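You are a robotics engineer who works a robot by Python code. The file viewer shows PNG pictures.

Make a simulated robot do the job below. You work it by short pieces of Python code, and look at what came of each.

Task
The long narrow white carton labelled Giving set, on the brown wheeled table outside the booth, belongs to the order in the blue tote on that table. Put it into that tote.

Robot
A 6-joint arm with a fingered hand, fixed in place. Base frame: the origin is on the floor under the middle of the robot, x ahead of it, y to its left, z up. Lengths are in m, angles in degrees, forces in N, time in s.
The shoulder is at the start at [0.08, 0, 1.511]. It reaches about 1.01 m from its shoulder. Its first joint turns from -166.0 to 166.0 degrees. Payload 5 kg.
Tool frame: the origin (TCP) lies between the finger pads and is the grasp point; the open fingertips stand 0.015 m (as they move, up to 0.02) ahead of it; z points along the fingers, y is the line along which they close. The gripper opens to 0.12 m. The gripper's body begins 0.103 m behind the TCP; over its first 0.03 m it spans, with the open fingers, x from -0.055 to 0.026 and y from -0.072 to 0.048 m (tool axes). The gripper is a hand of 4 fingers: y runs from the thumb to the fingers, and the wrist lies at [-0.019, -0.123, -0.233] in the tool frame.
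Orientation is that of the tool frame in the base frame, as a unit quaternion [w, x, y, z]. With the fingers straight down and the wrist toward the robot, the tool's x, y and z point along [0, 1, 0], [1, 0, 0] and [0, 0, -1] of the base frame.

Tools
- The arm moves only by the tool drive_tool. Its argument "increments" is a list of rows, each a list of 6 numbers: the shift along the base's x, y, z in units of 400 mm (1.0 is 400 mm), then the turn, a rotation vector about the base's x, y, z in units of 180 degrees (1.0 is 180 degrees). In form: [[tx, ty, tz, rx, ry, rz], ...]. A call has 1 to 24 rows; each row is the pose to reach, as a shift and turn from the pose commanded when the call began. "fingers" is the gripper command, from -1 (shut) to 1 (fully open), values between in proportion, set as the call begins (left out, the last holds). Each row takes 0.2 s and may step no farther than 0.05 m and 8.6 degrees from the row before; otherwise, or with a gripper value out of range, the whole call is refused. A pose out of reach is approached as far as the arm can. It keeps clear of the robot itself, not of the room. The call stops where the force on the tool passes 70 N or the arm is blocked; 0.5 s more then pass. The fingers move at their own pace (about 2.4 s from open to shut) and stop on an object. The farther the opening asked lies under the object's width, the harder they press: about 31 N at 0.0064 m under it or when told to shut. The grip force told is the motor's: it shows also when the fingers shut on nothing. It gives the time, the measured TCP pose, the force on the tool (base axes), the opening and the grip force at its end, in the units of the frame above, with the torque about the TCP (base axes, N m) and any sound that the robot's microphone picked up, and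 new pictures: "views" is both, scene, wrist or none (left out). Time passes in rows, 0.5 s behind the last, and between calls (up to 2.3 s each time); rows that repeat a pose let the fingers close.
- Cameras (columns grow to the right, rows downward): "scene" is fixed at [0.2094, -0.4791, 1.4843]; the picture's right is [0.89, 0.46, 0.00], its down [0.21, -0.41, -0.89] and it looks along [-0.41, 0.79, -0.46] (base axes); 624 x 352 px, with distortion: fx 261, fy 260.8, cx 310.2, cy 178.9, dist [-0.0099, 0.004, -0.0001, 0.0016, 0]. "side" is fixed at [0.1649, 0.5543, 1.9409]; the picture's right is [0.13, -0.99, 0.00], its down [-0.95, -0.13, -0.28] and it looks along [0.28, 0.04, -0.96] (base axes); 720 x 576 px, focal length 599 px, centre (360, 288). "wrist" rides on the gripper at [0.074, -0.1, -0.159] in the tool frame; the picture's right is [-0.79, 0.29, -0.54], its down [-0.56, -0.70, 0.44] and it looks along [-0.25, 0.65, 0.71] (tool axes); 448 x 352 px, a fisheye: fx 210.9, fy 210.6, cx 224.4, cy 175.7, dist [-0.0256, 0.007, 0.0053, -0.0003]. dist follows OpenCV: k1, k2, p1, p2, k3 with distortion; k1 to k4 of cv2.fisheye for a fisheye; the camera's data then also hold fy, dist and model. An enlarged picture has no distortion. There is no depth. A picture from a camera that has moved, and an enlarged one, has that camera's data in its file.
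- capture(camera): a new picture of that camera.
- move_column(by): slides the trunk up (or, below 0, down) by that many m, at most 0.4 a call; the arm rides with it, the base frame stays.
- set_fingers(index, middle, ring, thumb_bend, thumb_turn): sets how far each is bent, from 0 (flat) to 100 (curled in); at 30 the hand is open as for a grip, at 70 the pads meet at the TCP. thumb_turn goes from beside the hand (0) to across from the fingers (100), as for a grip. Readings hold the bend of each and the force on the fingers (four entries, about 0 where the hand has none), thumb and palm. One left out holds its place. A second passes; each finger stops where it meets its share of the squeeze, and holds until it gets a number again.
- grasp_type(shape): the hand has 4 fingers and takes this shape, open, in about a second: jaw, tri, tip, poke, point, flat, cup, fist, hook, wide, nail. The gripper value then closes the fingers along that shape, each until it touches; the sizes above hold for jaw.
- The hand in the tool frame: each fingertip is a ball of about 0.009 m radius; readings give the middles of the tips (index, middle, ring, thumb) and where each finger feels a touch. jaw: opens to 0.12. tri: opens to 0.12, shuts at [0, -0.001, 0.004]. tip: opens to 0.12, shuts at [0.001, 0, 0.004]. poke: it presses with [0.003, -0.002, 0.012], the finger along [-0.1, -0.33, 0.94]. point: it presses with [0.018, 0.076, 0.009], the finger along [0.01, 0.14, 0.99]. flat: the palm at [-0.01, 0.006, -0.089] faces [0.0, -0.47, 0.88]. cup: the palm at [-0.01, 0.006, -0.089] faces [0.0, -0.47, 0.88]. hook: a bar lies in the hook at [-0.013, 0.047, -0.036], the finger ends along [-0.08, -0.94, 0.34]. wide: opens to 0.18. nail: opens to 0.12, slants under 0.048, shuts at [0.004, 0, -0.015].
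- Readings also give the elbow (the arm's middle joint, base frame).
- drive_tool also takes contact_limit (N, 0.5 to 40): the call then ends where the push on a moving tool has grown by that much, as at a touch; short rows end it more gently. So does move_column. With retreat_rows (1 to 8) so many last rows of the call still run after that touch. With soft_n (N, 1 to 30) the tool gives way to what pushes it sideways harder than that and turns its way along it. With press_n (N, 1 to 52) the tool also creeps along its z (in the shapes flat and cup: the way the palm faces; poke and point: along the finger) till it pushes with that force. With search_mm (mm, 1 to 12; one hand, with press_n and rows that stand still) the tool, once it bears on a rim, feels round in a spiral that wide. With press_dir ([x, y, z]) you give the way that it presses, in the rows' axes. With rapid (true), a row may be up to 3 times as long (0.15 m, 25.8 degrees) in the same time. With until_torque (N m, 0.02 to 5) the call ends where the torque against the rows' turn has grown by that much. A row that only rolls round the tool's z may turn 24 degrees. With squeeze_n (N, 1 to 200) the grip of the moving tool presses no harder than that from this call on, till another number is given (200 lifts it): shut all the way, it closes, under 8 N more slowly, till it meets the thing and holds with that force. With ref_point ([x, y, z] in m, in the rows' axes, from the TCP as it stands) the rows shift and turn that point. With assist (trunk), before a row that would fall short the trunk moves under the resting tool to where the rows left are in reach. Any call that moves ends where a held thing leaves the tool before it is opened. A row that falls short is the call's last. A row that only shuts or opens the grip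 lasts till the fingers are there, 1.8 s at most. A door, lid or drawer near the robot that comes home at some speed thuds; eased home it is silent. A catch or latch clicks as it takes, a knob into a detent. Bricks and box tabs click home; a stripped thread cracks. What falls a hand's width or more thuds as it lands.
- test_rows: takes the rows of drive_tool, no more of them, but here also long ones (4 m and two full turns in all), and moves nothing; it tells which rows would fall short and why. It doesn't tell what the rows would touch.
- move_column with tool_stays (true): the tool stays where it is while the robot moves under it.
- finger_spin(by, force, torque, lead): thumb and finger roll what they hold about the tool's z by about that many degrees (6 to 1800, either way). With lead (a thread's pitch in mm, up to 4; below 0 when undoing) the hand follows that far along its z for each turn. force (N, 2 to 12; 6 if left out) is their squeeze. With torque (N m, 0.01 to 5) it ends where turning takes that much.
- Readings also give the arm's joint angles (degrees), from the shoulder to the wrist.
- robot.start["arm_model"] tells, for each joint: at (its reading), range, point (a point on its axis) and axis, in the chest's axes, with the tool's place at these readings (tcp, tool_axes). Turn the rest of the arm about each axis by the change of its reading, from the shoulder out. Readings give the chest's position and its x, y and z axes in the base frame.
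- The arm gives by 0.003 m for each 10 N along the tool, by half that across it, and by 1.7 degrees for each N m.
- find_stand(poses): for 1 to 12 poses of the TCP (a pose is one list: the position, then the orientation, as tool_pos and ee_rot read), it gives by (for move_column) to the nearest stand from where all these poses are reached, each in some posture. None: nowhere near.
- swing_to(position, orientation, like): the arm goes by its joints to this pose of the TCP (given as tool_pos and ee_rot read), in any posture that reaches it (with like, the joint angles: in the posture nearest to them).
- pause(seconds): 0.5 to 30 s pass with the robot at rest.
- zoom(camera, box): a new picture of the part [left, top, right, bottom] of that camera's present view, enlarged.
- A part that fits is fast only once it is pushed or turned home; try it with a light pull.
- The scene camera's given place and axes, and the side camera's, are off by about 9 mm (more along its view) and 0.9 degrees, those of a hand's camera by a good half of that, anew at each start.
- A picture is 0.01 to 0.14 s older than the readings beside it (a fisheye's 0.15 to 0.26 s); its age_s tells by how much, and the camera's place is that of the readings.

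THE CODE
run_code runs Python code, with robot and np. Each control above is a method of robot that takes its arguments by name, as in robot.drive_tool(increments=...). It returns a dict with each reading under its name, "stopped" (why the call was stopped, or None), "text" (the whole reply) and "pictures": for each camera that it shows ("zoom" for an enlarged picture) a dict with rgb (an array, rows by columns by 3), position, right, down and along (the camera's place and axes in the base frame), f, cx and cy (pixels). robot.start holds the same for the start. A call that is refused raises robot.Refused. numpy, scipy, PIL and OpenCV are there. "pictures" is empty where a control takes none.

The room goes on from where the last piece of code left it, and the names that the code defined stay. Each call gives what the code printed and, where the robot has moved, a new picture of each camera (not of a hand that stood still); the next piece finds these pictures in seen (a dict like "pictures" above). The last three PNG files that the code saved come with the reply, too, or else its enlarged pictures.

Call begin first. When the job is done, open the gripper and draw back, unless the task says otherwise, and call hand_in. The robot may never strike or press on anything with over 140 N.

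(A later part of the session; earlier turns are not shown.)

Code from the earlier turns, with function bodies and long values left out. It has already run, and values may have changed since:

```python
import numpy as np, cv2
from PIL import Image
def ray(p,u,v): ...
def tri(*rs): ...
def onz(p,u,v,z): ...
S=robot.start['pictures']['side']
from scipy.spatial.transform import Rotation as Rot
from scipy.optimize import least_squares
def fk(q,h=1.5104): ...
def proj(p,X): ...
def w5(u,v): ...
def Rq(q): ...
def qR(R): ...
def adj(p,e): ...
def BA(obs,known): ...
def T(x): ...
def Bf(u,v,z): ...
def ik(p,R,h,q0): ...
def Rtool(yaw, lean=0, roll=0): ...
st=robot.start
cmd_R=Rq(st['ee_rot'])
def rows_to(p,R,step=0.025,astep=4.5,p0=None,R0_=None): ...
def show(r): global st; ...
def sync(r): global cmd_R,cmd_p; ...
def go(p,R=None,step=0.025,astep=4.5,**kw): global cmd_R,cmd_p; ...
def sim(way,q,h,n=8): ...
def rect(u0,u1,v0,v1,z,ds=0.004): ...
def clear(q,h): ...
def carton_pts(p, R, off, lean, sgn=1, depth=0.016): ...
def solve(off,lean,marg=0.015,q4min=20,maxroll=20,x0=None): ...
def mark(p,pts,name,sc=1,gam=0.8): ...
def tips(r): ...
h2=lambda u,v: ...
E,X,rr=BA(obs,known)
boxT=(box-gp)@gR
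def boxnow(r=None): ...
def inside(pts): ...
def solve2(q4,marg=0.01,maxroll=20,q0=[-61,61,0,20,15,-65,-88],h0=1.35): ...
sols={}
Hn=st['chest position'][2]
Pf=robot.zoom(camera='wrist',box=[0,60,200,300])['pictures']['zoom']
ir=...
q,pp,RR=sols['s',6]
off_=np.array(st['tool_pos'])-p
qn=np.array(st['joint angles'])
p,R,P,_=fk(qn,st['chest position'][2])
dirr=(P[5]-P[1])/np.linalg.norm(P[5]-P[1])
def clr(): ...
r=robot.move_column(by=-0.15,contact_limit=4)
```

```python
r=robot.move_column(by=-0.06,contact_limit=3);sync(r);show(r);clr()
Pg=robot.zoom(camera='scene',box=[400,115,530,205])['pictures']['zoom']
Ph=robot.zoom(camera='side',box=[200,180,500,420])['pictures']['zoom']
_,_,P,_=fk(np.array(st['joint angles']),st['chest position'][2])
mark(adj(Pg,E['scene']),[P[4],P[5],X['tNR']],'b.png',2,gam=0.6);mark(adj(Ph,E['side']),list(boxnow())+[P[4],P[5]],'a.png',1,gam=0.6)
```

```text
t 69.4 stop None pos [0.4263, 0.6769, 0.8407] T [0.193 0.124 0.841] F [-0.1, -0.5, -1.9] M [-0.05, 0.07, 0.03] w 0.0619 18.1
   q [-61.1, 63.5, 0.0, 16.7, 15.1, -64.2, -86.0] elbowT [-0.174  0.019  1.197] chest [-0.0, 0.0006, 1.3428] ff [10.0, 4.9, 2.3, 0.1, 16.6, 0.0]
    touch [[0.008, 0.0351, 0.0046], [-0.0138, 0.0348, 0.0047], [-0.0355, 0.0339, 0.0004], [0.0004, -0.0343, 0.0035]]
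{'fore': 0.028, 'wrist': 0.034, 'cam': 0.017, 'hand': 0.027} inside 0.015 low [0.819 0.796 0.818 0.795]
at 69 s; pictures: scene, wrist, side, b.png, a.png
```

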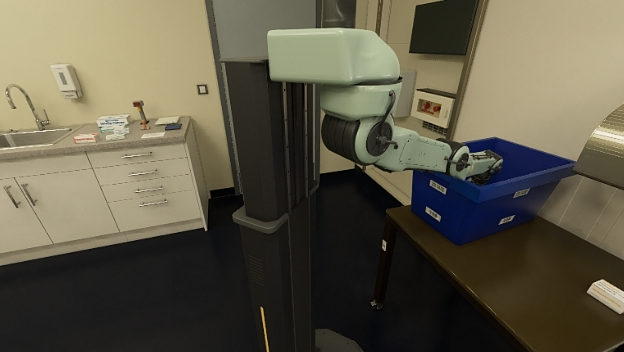

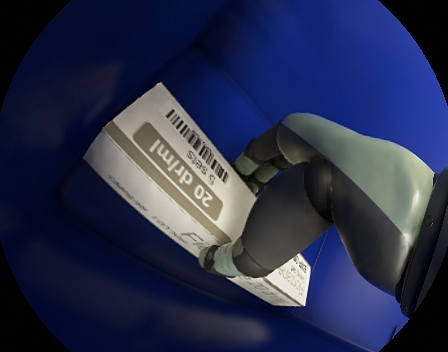

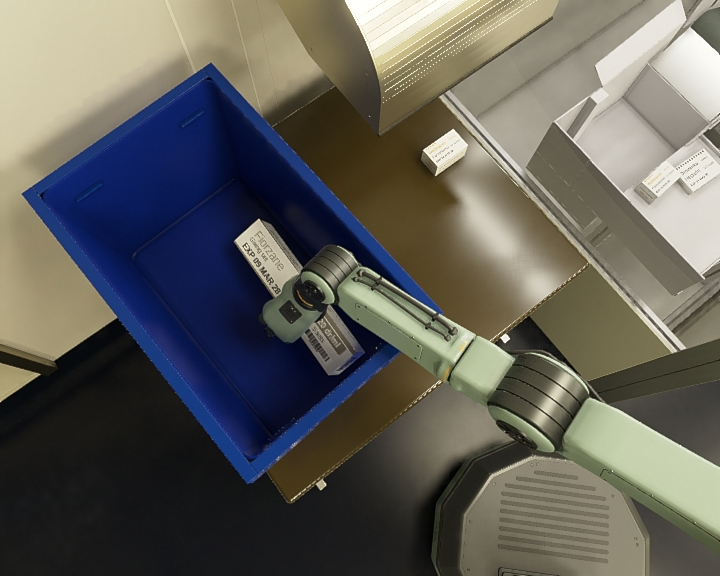

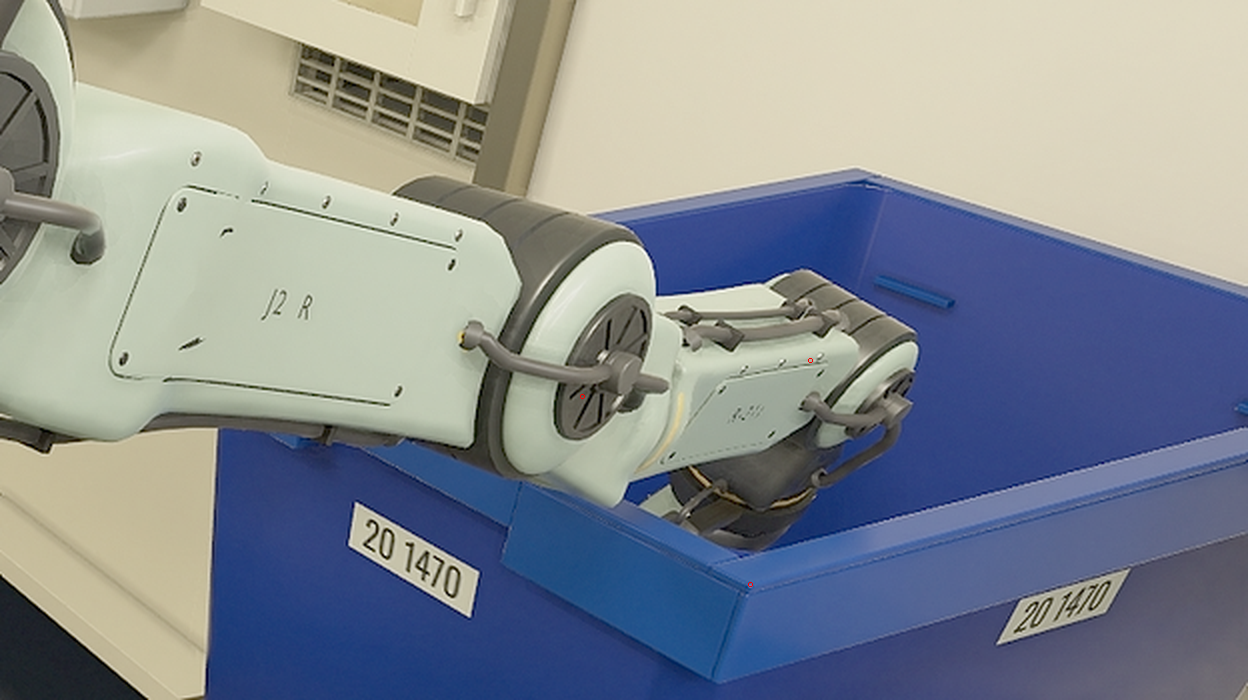

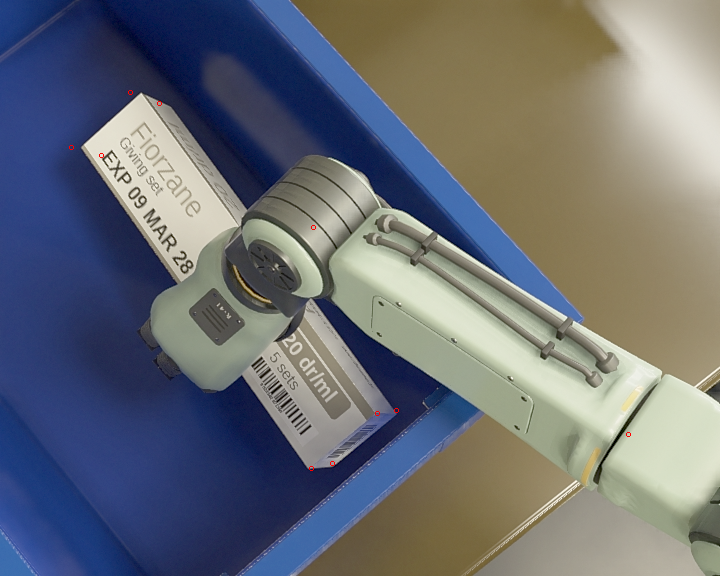

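```python
r=robot.move_column(by=-0.02,contact_limit=1.5);sync(r);show(r);clr()
r=robot.pause(seconds=1);show(r)
Pg=robot.zoom(camera='scene',box=[430,135,520,200])['pictures']['zoom']
Pf=robot.zoom(camera='wrist',box=[50,50,330,330])['pictures']['zoom']
mark(adj(Pg,E['scene']),[X['tNR']],'b.png',1.5,gam=0.6);mark(adj(Pf,E['wrist']),[Bf(u,v,0.76) for u,v in[(0.055,0.044),(0.055,0.2),(0.055,0.32),(0.2,0.044),(0.3,0.044),(0.1,0.044),(0.2,0.32)]],'c.png',2,gam=0.45)
```

```text
t 71.7 stop None pos [0.4262, 0.676, 0.8215] T [0.192 0.123 0.822] F [-0.2, 1.1, -2.6] M [-0.07, 0.04, 0.02] w 0.0614 17.5
   q [-61.1, 63.2, 0.0, 16.9, 15.1, -64.2, -86.0] elbowT [-0.171  0.017  1.177] chest [0.0009, 0.001, 1.3244] ff [9.9, 5.1, 2.9, 0.0, 17.2, 0.0]
    touch [[0.008, 0.0346, 0.0046], [-0.0147, 0.0352, 0.0043], [-0.0357, 0.0336, -0.0002], [0.0002, -0.0341, 0.0033]]
{'fore': 0.007, 'wrist': 0.026, 'cam': 0.014, 'hand': 0.025} inside 0.012 low [0.8   0.776 0.799 0.775]
t 72.7 stop None pos [0.4262, 0.6759, 0.8217] T [0.192 0.123 0.822] F [-0.5, 0.0, -2.7] M [-0.09, 0.05, 0.01] w 0.0614 17.8
   q [-61.1, 63.0, 0.0, 17.3, 15.1, -64.4, -86.0] elbowT [-0.169  0.018  1.175] chest [0.0009, 0.001, 1.3246] ff [9.8, 5.1, 3.0, 0.0, 17.2, 0.0]
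    mean force [0.06, -0.04, -1.85]
    touch [[0.0084, 0.0354, 0.005], [-0.0141, 0.0345, 0.0051], [-0.0352, 0.0338, 0.0004], [0.0, -0.0337, 0.004]]
at 73 s; pictures: scene, wrist, side, b.png, c.png
```

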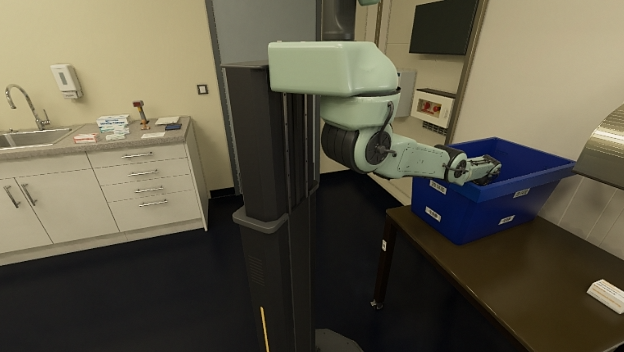

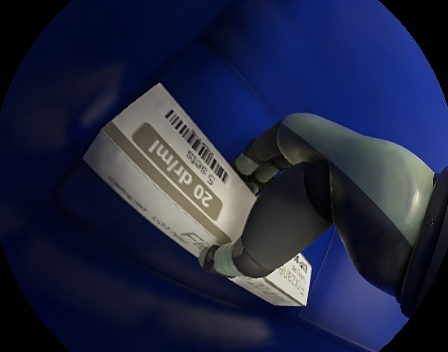

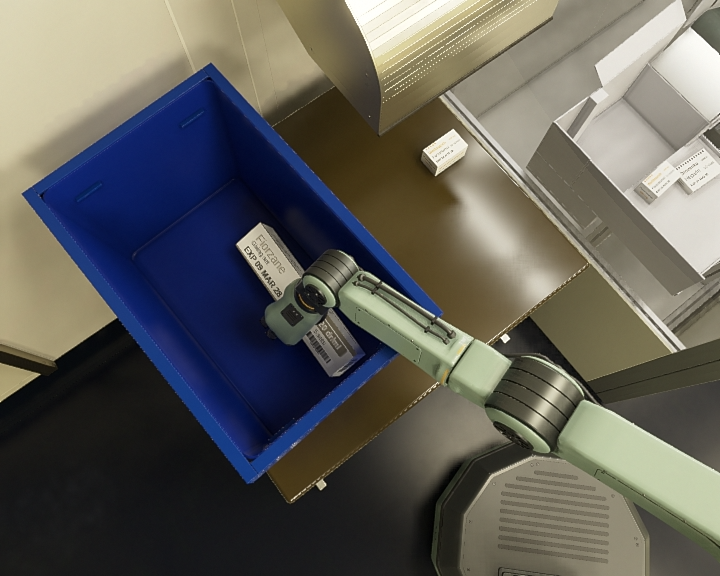

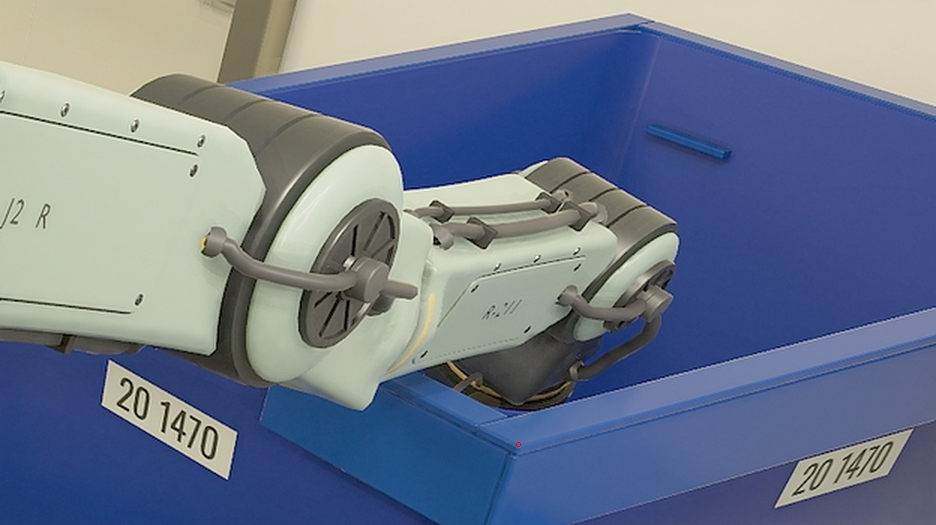

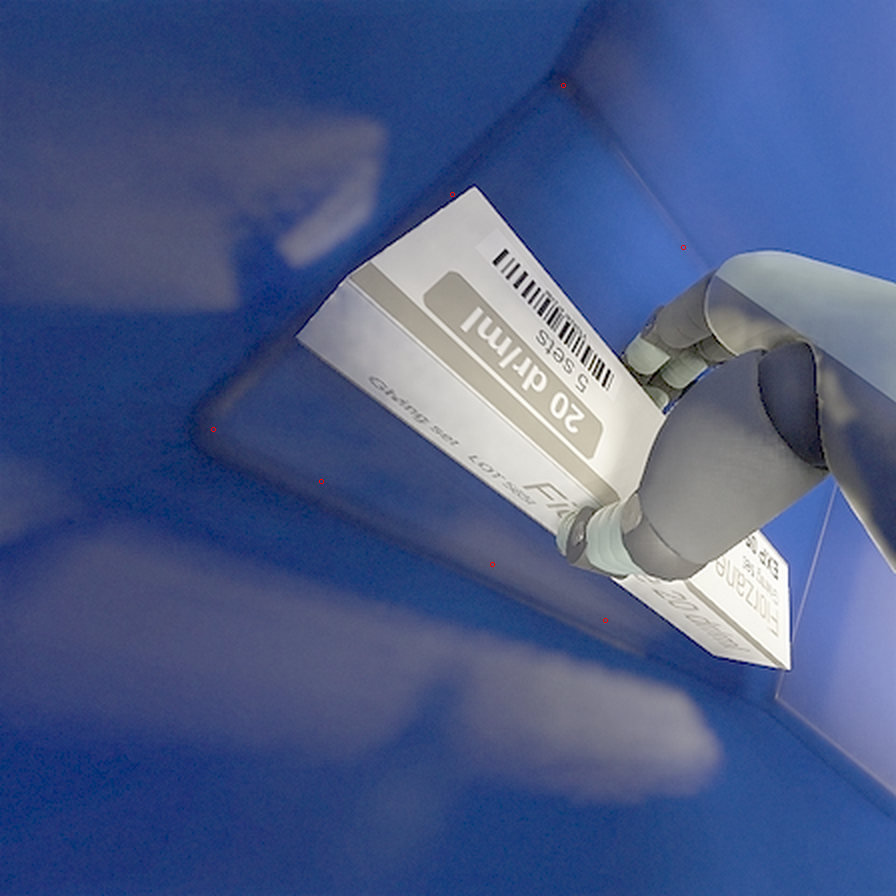

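```python
for s in (5,2,1):
    r=robot.drive_tool(increments=[[0]*6]*6,fingers=-1,squeeze_n=s);show(r)
Image.fromarray(robot.capture(camera='wrist')['pictures']['wrist']['rgb']).save('c.png')
r=robot.drive_tool(increments=[[0]*6]*6,fingers=0.2);show(r)
r=robot.drive_tool(increments=[[0]*6]*5,fingers=0.6);show(r);print(r['text'])
```

```text
t 74.0 stop None pos [0.4263, 0.6761, 0.8217] T [0.192 0.123 0.822] F [-0.8, -0.1, -1.9] M [-0.03, 0.02, 0.01] w 0.0639 5.0
   q [-61.1, 63.0, 0.0, 17.4, 15.1, -64.4, -86.0] elbowT [-0.169  0.018  1.175] chest [0.0009, 0.001, 1.3246] ff [3.2, 1.9, 1.0, 0.0, 5.4, 0.0]
    mean force [0.07, 0.13, -1.99]
    touch [[0.0075, 0.0348, 0.0044], [-0.0139, 0.0336, 0.0047], [-0.0352, 0.0344, 0.0001], [-0.0008, -0.0342, 0.0025]]
    joints allow a turn about the tool's z of [130.0, 0.0]
t 75.3 stop None pos [0.4263, 0.6761, 0.8217] T [0.192 0.123 0.822] F [-0.1, 0.3, -2.3] M [0.02, 0.03, 0.02] w 0.0653 2.2
   q [-61.1, 62.9, 0.0, 17.5, 15.1, -64.4, -86.0] elbowT [-0.169  0.018  1.175] chest [0.0009, 0.001, 1.3246] ff [1.7, 1.0, 0.9, 0.0, 2.8, 0.0]
    mean force [0.21, -0.06, -1.73]
    touch [[0.0081, 0.0353, 0.005], [-0.0139, 0.0347, 0.0049], [-0.035, 0.0347, -0.0001], [-0.0003, -0.0356, 0.0037]]
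    joints allow a turn about the tool's z of [130.0, 0.0]
t 76.6 stop None pos [0.4263, 0.6761, 0.8217] T [0.192 0.123 0.822] F [0.5, 0.2, -2.3] M [-0.01, 0.05, 0.01] w 0.0661 1.3
   q [-61.1, 62.9, 0.0, 17.5, 15.1, -64.4, -86.0] elbowT [-0.169  0.018  1.175] chest [0.0009, 0.0009, 1.3246] ff [1.6, 0.7, 0.4, 0.0, 2.2, 0.0]
    mean force [-0.18, -0.18, -1.86]
    touch [[0.0078, 0.035, 0.0058], [-0.0141, 0.0344, 0.0049], [-0.0344, 0.0331, 0.0004], [-0.0004, -0.0347, 0.0026]]
    joints allow a turn about the tool's z of [130.0, 0.0]
t 78.4 stop None pos [0.4262, 0.6761, 0.8223] T [0.192 0.124 0.822] F [0.1, -0.5, -0.2] M [-0.02, -0.02, 0.03] w 0.0722 0.1
   q [-61.1, 62.9, 0.0, 17.5, 15.0, -64.4, -85.9] elbowT [-0.169  0.018  1.175] chest [0.0007, 0.0007, 1.3246] ff [0.0, 0.1, 0.0, 0.0, 0.0, 0.1]
    mean force [0.21, -0.09, -0.47]
    joints allow a turn about the tool's z of [130.0, 0.0]
t 80.0 stop None pos [0.4262, 0.6761, 0.8223] T [0.192 0.124 0.822] F [0.1, 0.2, -0.4] M [0.01, -0.01, -0.02] w 0.0974 0.0
   q [-61.1, 62.9, 0.0, 17.5, 15.0, -64.4, -85.9] elbowT [-0.169  0.018  1.175] chest [0.0008, 0.0007, 1.3246] ff [0.1, 0.0, 0.0, 0.0, 0.0, 0.1]
    mean force [-0.12, 0.05, -0.02]
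    joints allow a turn about the tool's z of [130.0, 0.0]
t: 80.0
tool_pos: [0.4262, 0.6761, 0.8223]
ee_rot: [0.185, -0.396, 0.893, -0.109]
force: [0.1, 0.2, -0.4]
mean force: [-0.12, 0.05, -0.02]
moment: [0.01, -0.01, -0.02]
gripper_width: 0.0974
gripper_force: 0.0
shape: jaw
bend: [38.0, 38.0, 38.0, 38.0, 99.0]
finger forces: [0.1, 0.0, 0.0, 0.0, 0.0, 0.1]
fingertips: [[0.0072, 0.0563, 0.0043], [-0.0148, 0.0566, 0.0049], [-0.0361, 0.0577, 0.0003], [0.0001, -0.058, 0.0043]]
joint angles: [-61.1, 62.9, 0.0, 17.5, 15.0, -64.4, -85.9]
elbow: [0.2662, 0.3351, 1.1747]
joints allow a turn about the tool's z of: [130.0, 0.0]
trunk travel left (down, up): [-0.605, 0.235]
chest position: [0.0008, 0.0007, 1.3246]
chest axes: [[1.0, 0.0, 0.0], [0.0, 1.0, -0.0002], [0.0, 0.0002, 1.0]]
at 80 s; pictures: scene, wrist, side, c.png
```

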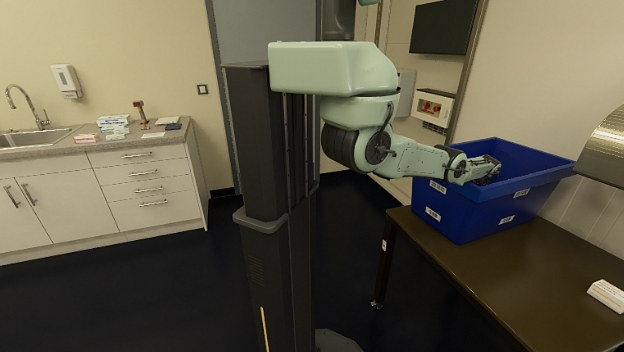

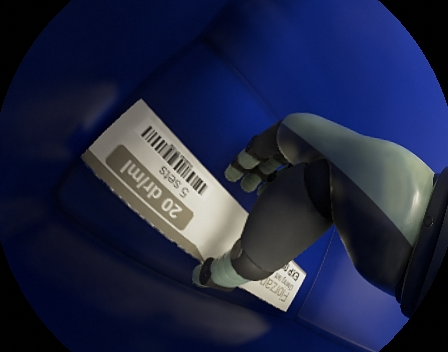

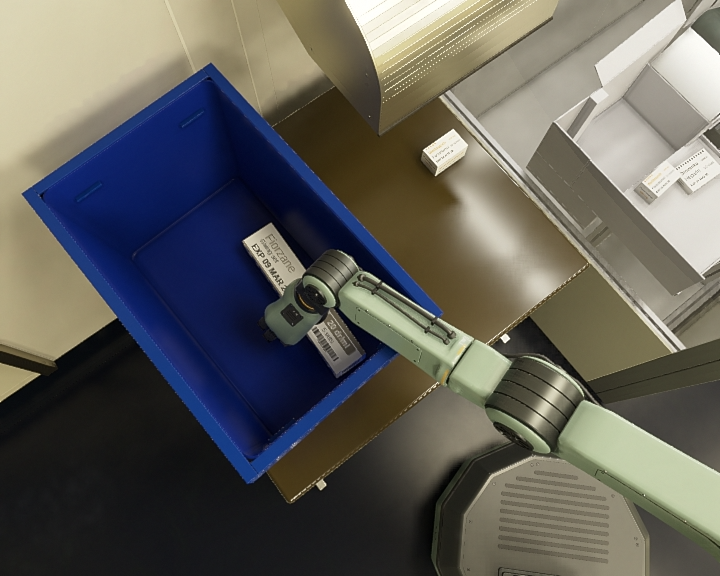

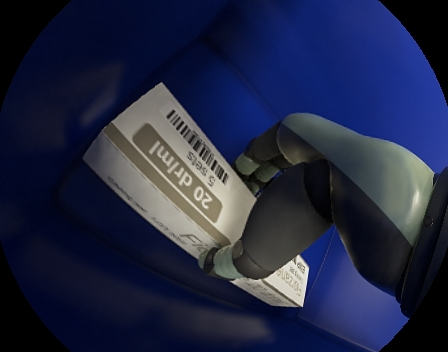

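```python
r=robot.move_column(by=0.21);sync(r);show(r)
up=(Bf(0.17,0.13,1.17),cmd_R);back=(Bf(-0.06,0.30,1.19),Rtool(10,12))
print(robot.test_rows(increments=rows_to(*up,step=0.015))['text'])
r=go(*up,step=0.015)
t=robot.test_rows(increments=rows_to(*back,step=0.02));print(t['text'])
if 'every row' in t['text']: r=go(*back,step=0.02,fingers=1,squeeze_n=200)
r=robot.pause(seconds=2);show(r)
Q1=robot.zoom(camera='side',box=[0,40,480,520])['pictures']['zoom']
Q2=robot.zoom(camera='scene',box=[370,90,624,330])['pictures']['zoom']
pl=[X[n] for n in('tNR','tNL','tFL','tFR','tab')]
mark(adj(Q1,E['side']),pl,'a.png',1.3,gam=0.7);mark(adj(Q2,E['scene']),pl,'b.png',1.5,gam=0.7)
now=robot.capture(camera='side')['pictures']['side']['rgb']
d=np.abs(cv2.GaussianBlur(now.astype(np.float32),(5,5),0)-cv2.GaussianBlur(S['rgb'].astype(np.float32),(5,5),0)).max(2)
Image.fromarray(np.clip(d*3,0,255).astype(np.uint8)).save('c.png')
```

```text
t 83.0 stop None pos [0.4246, 0.6769, 1.0304] T [0.192 0.125 1.03 ] F [0.9, -0.9, -0.1] M [0.01, -0.04, -0.02] w 0.0974 0.0
   q [-61.1, 62.4, 0.0, 18.6, 15.0, -64.9, -85.8] elbowT [-0.174  0.019  1.382] chest [0.0002, 0.0002, 1.5355] ff [0.0, 0.0, 0.0, 0.0, 0.1, 0.1]
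every row is in reach
fingertips at the last pose, as now bent (base frame): [[0.367, 0.694, 1.145], [0.38, 0.71, 1.151], [0.391, 0.728, 1.16], [0.448, 0.624, 1.187]]
t 85.5 stop None pos [0.4073, 0.6632, 1.1703] T [0.17  0.129 1.17 ] F [0.1, 0.1, -0.3] M [0.02, 0.01, 0.0] w 0.0974 0.0
   q [-61.8, 55.8, 0.0, 56.1, 13.4, -94.7, -77.5] elbowT [-0.192  0.017  1.339] chest [-0.0002, -0.0002, 1.5356] ff [0.0, 0.0, 0.0, 0.1, 0.0, 0.1]
    joints allow a turn about the tool's z of [160.0, -20.0]
every row is in reach
fingertips at the last pose, as now bent (base frame): [[0.111, 0.657, 1.185], [0.132, 0.661, 1.189], [0.152, 0.666, 1.199], [0.139, 0.545, 1.187]]
t 89.0 stop None pos [0.1267, 0.6019, 1.1916] T [-0.061  0.299  1.192] F [0.1, 0.1, -0.1] M [0.02, 0.01, 0.0] w 0.1172 0.1
   q [-85.3, 27.9, 0.0, 111.0, -0.3, -100.2, -19.1] elbowT [-0.366  0.07   1.192] chest [-0.0002, 0.0004, 1.5348] ff [0.0, 0.1, 0.1, 0.0, 0.1, 0.0]
    joints allow a turn about the tool's z of [90.0, -50.0]
t 91.0 stop None pos [0.1267, 0.6023, 1.1915] T [-0.061  0.299  1.192] F [0.2, 0.5, -0.3] M [0.04, -0.01, -0.02] w 0.1172 0.0
   q [-85.2, 27.9, 0.0, 110.9, -0.2, -100.2, -19.2] elbowT [-0.366  0.07   1.192] chest [0.0001, 0.0006, 1.5348] ff [0.0, 0.0, 0.1, 0.0, 0.1, 0.1]
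    mean force [-0.03, -0.18, -0.18]
at 91 s; pictures: scene, wrist, side, a.png, b.png, c.png
```

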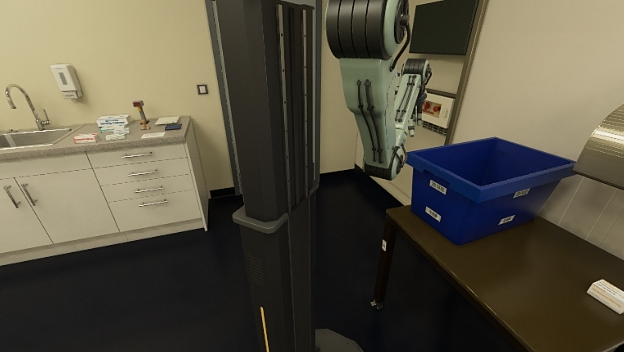

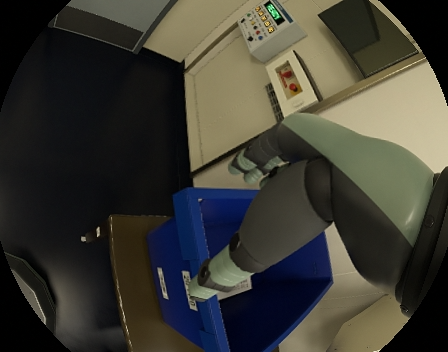

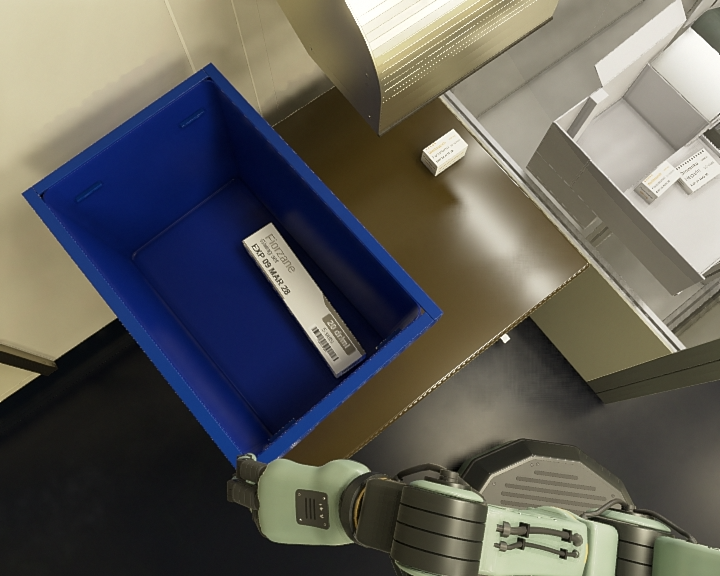

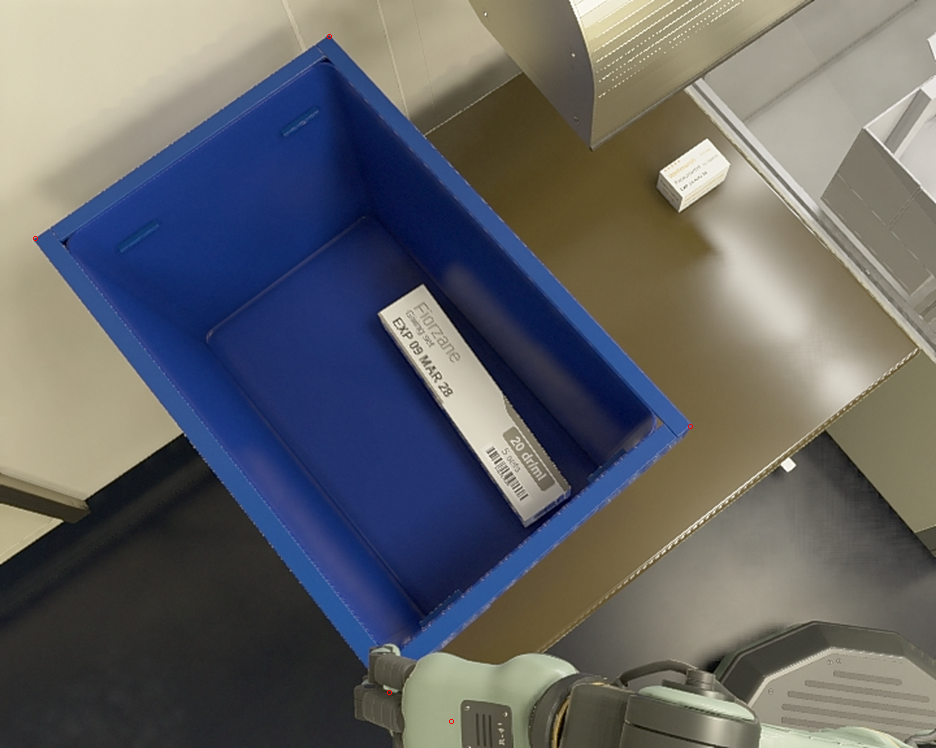

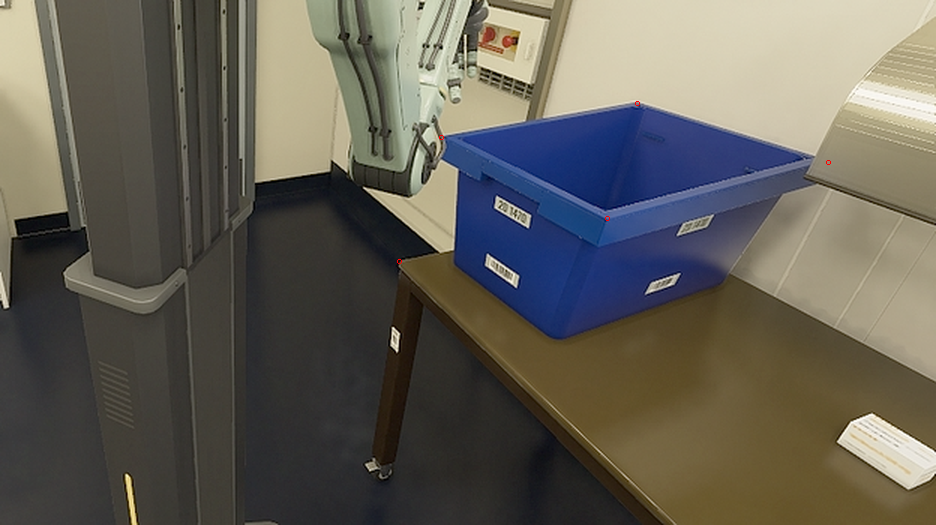

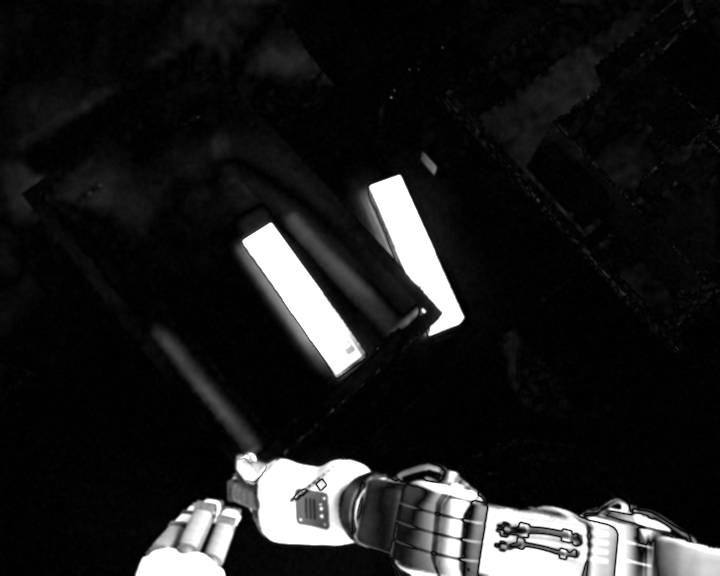

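Request:
hand_in()

```text
Handed in.
```

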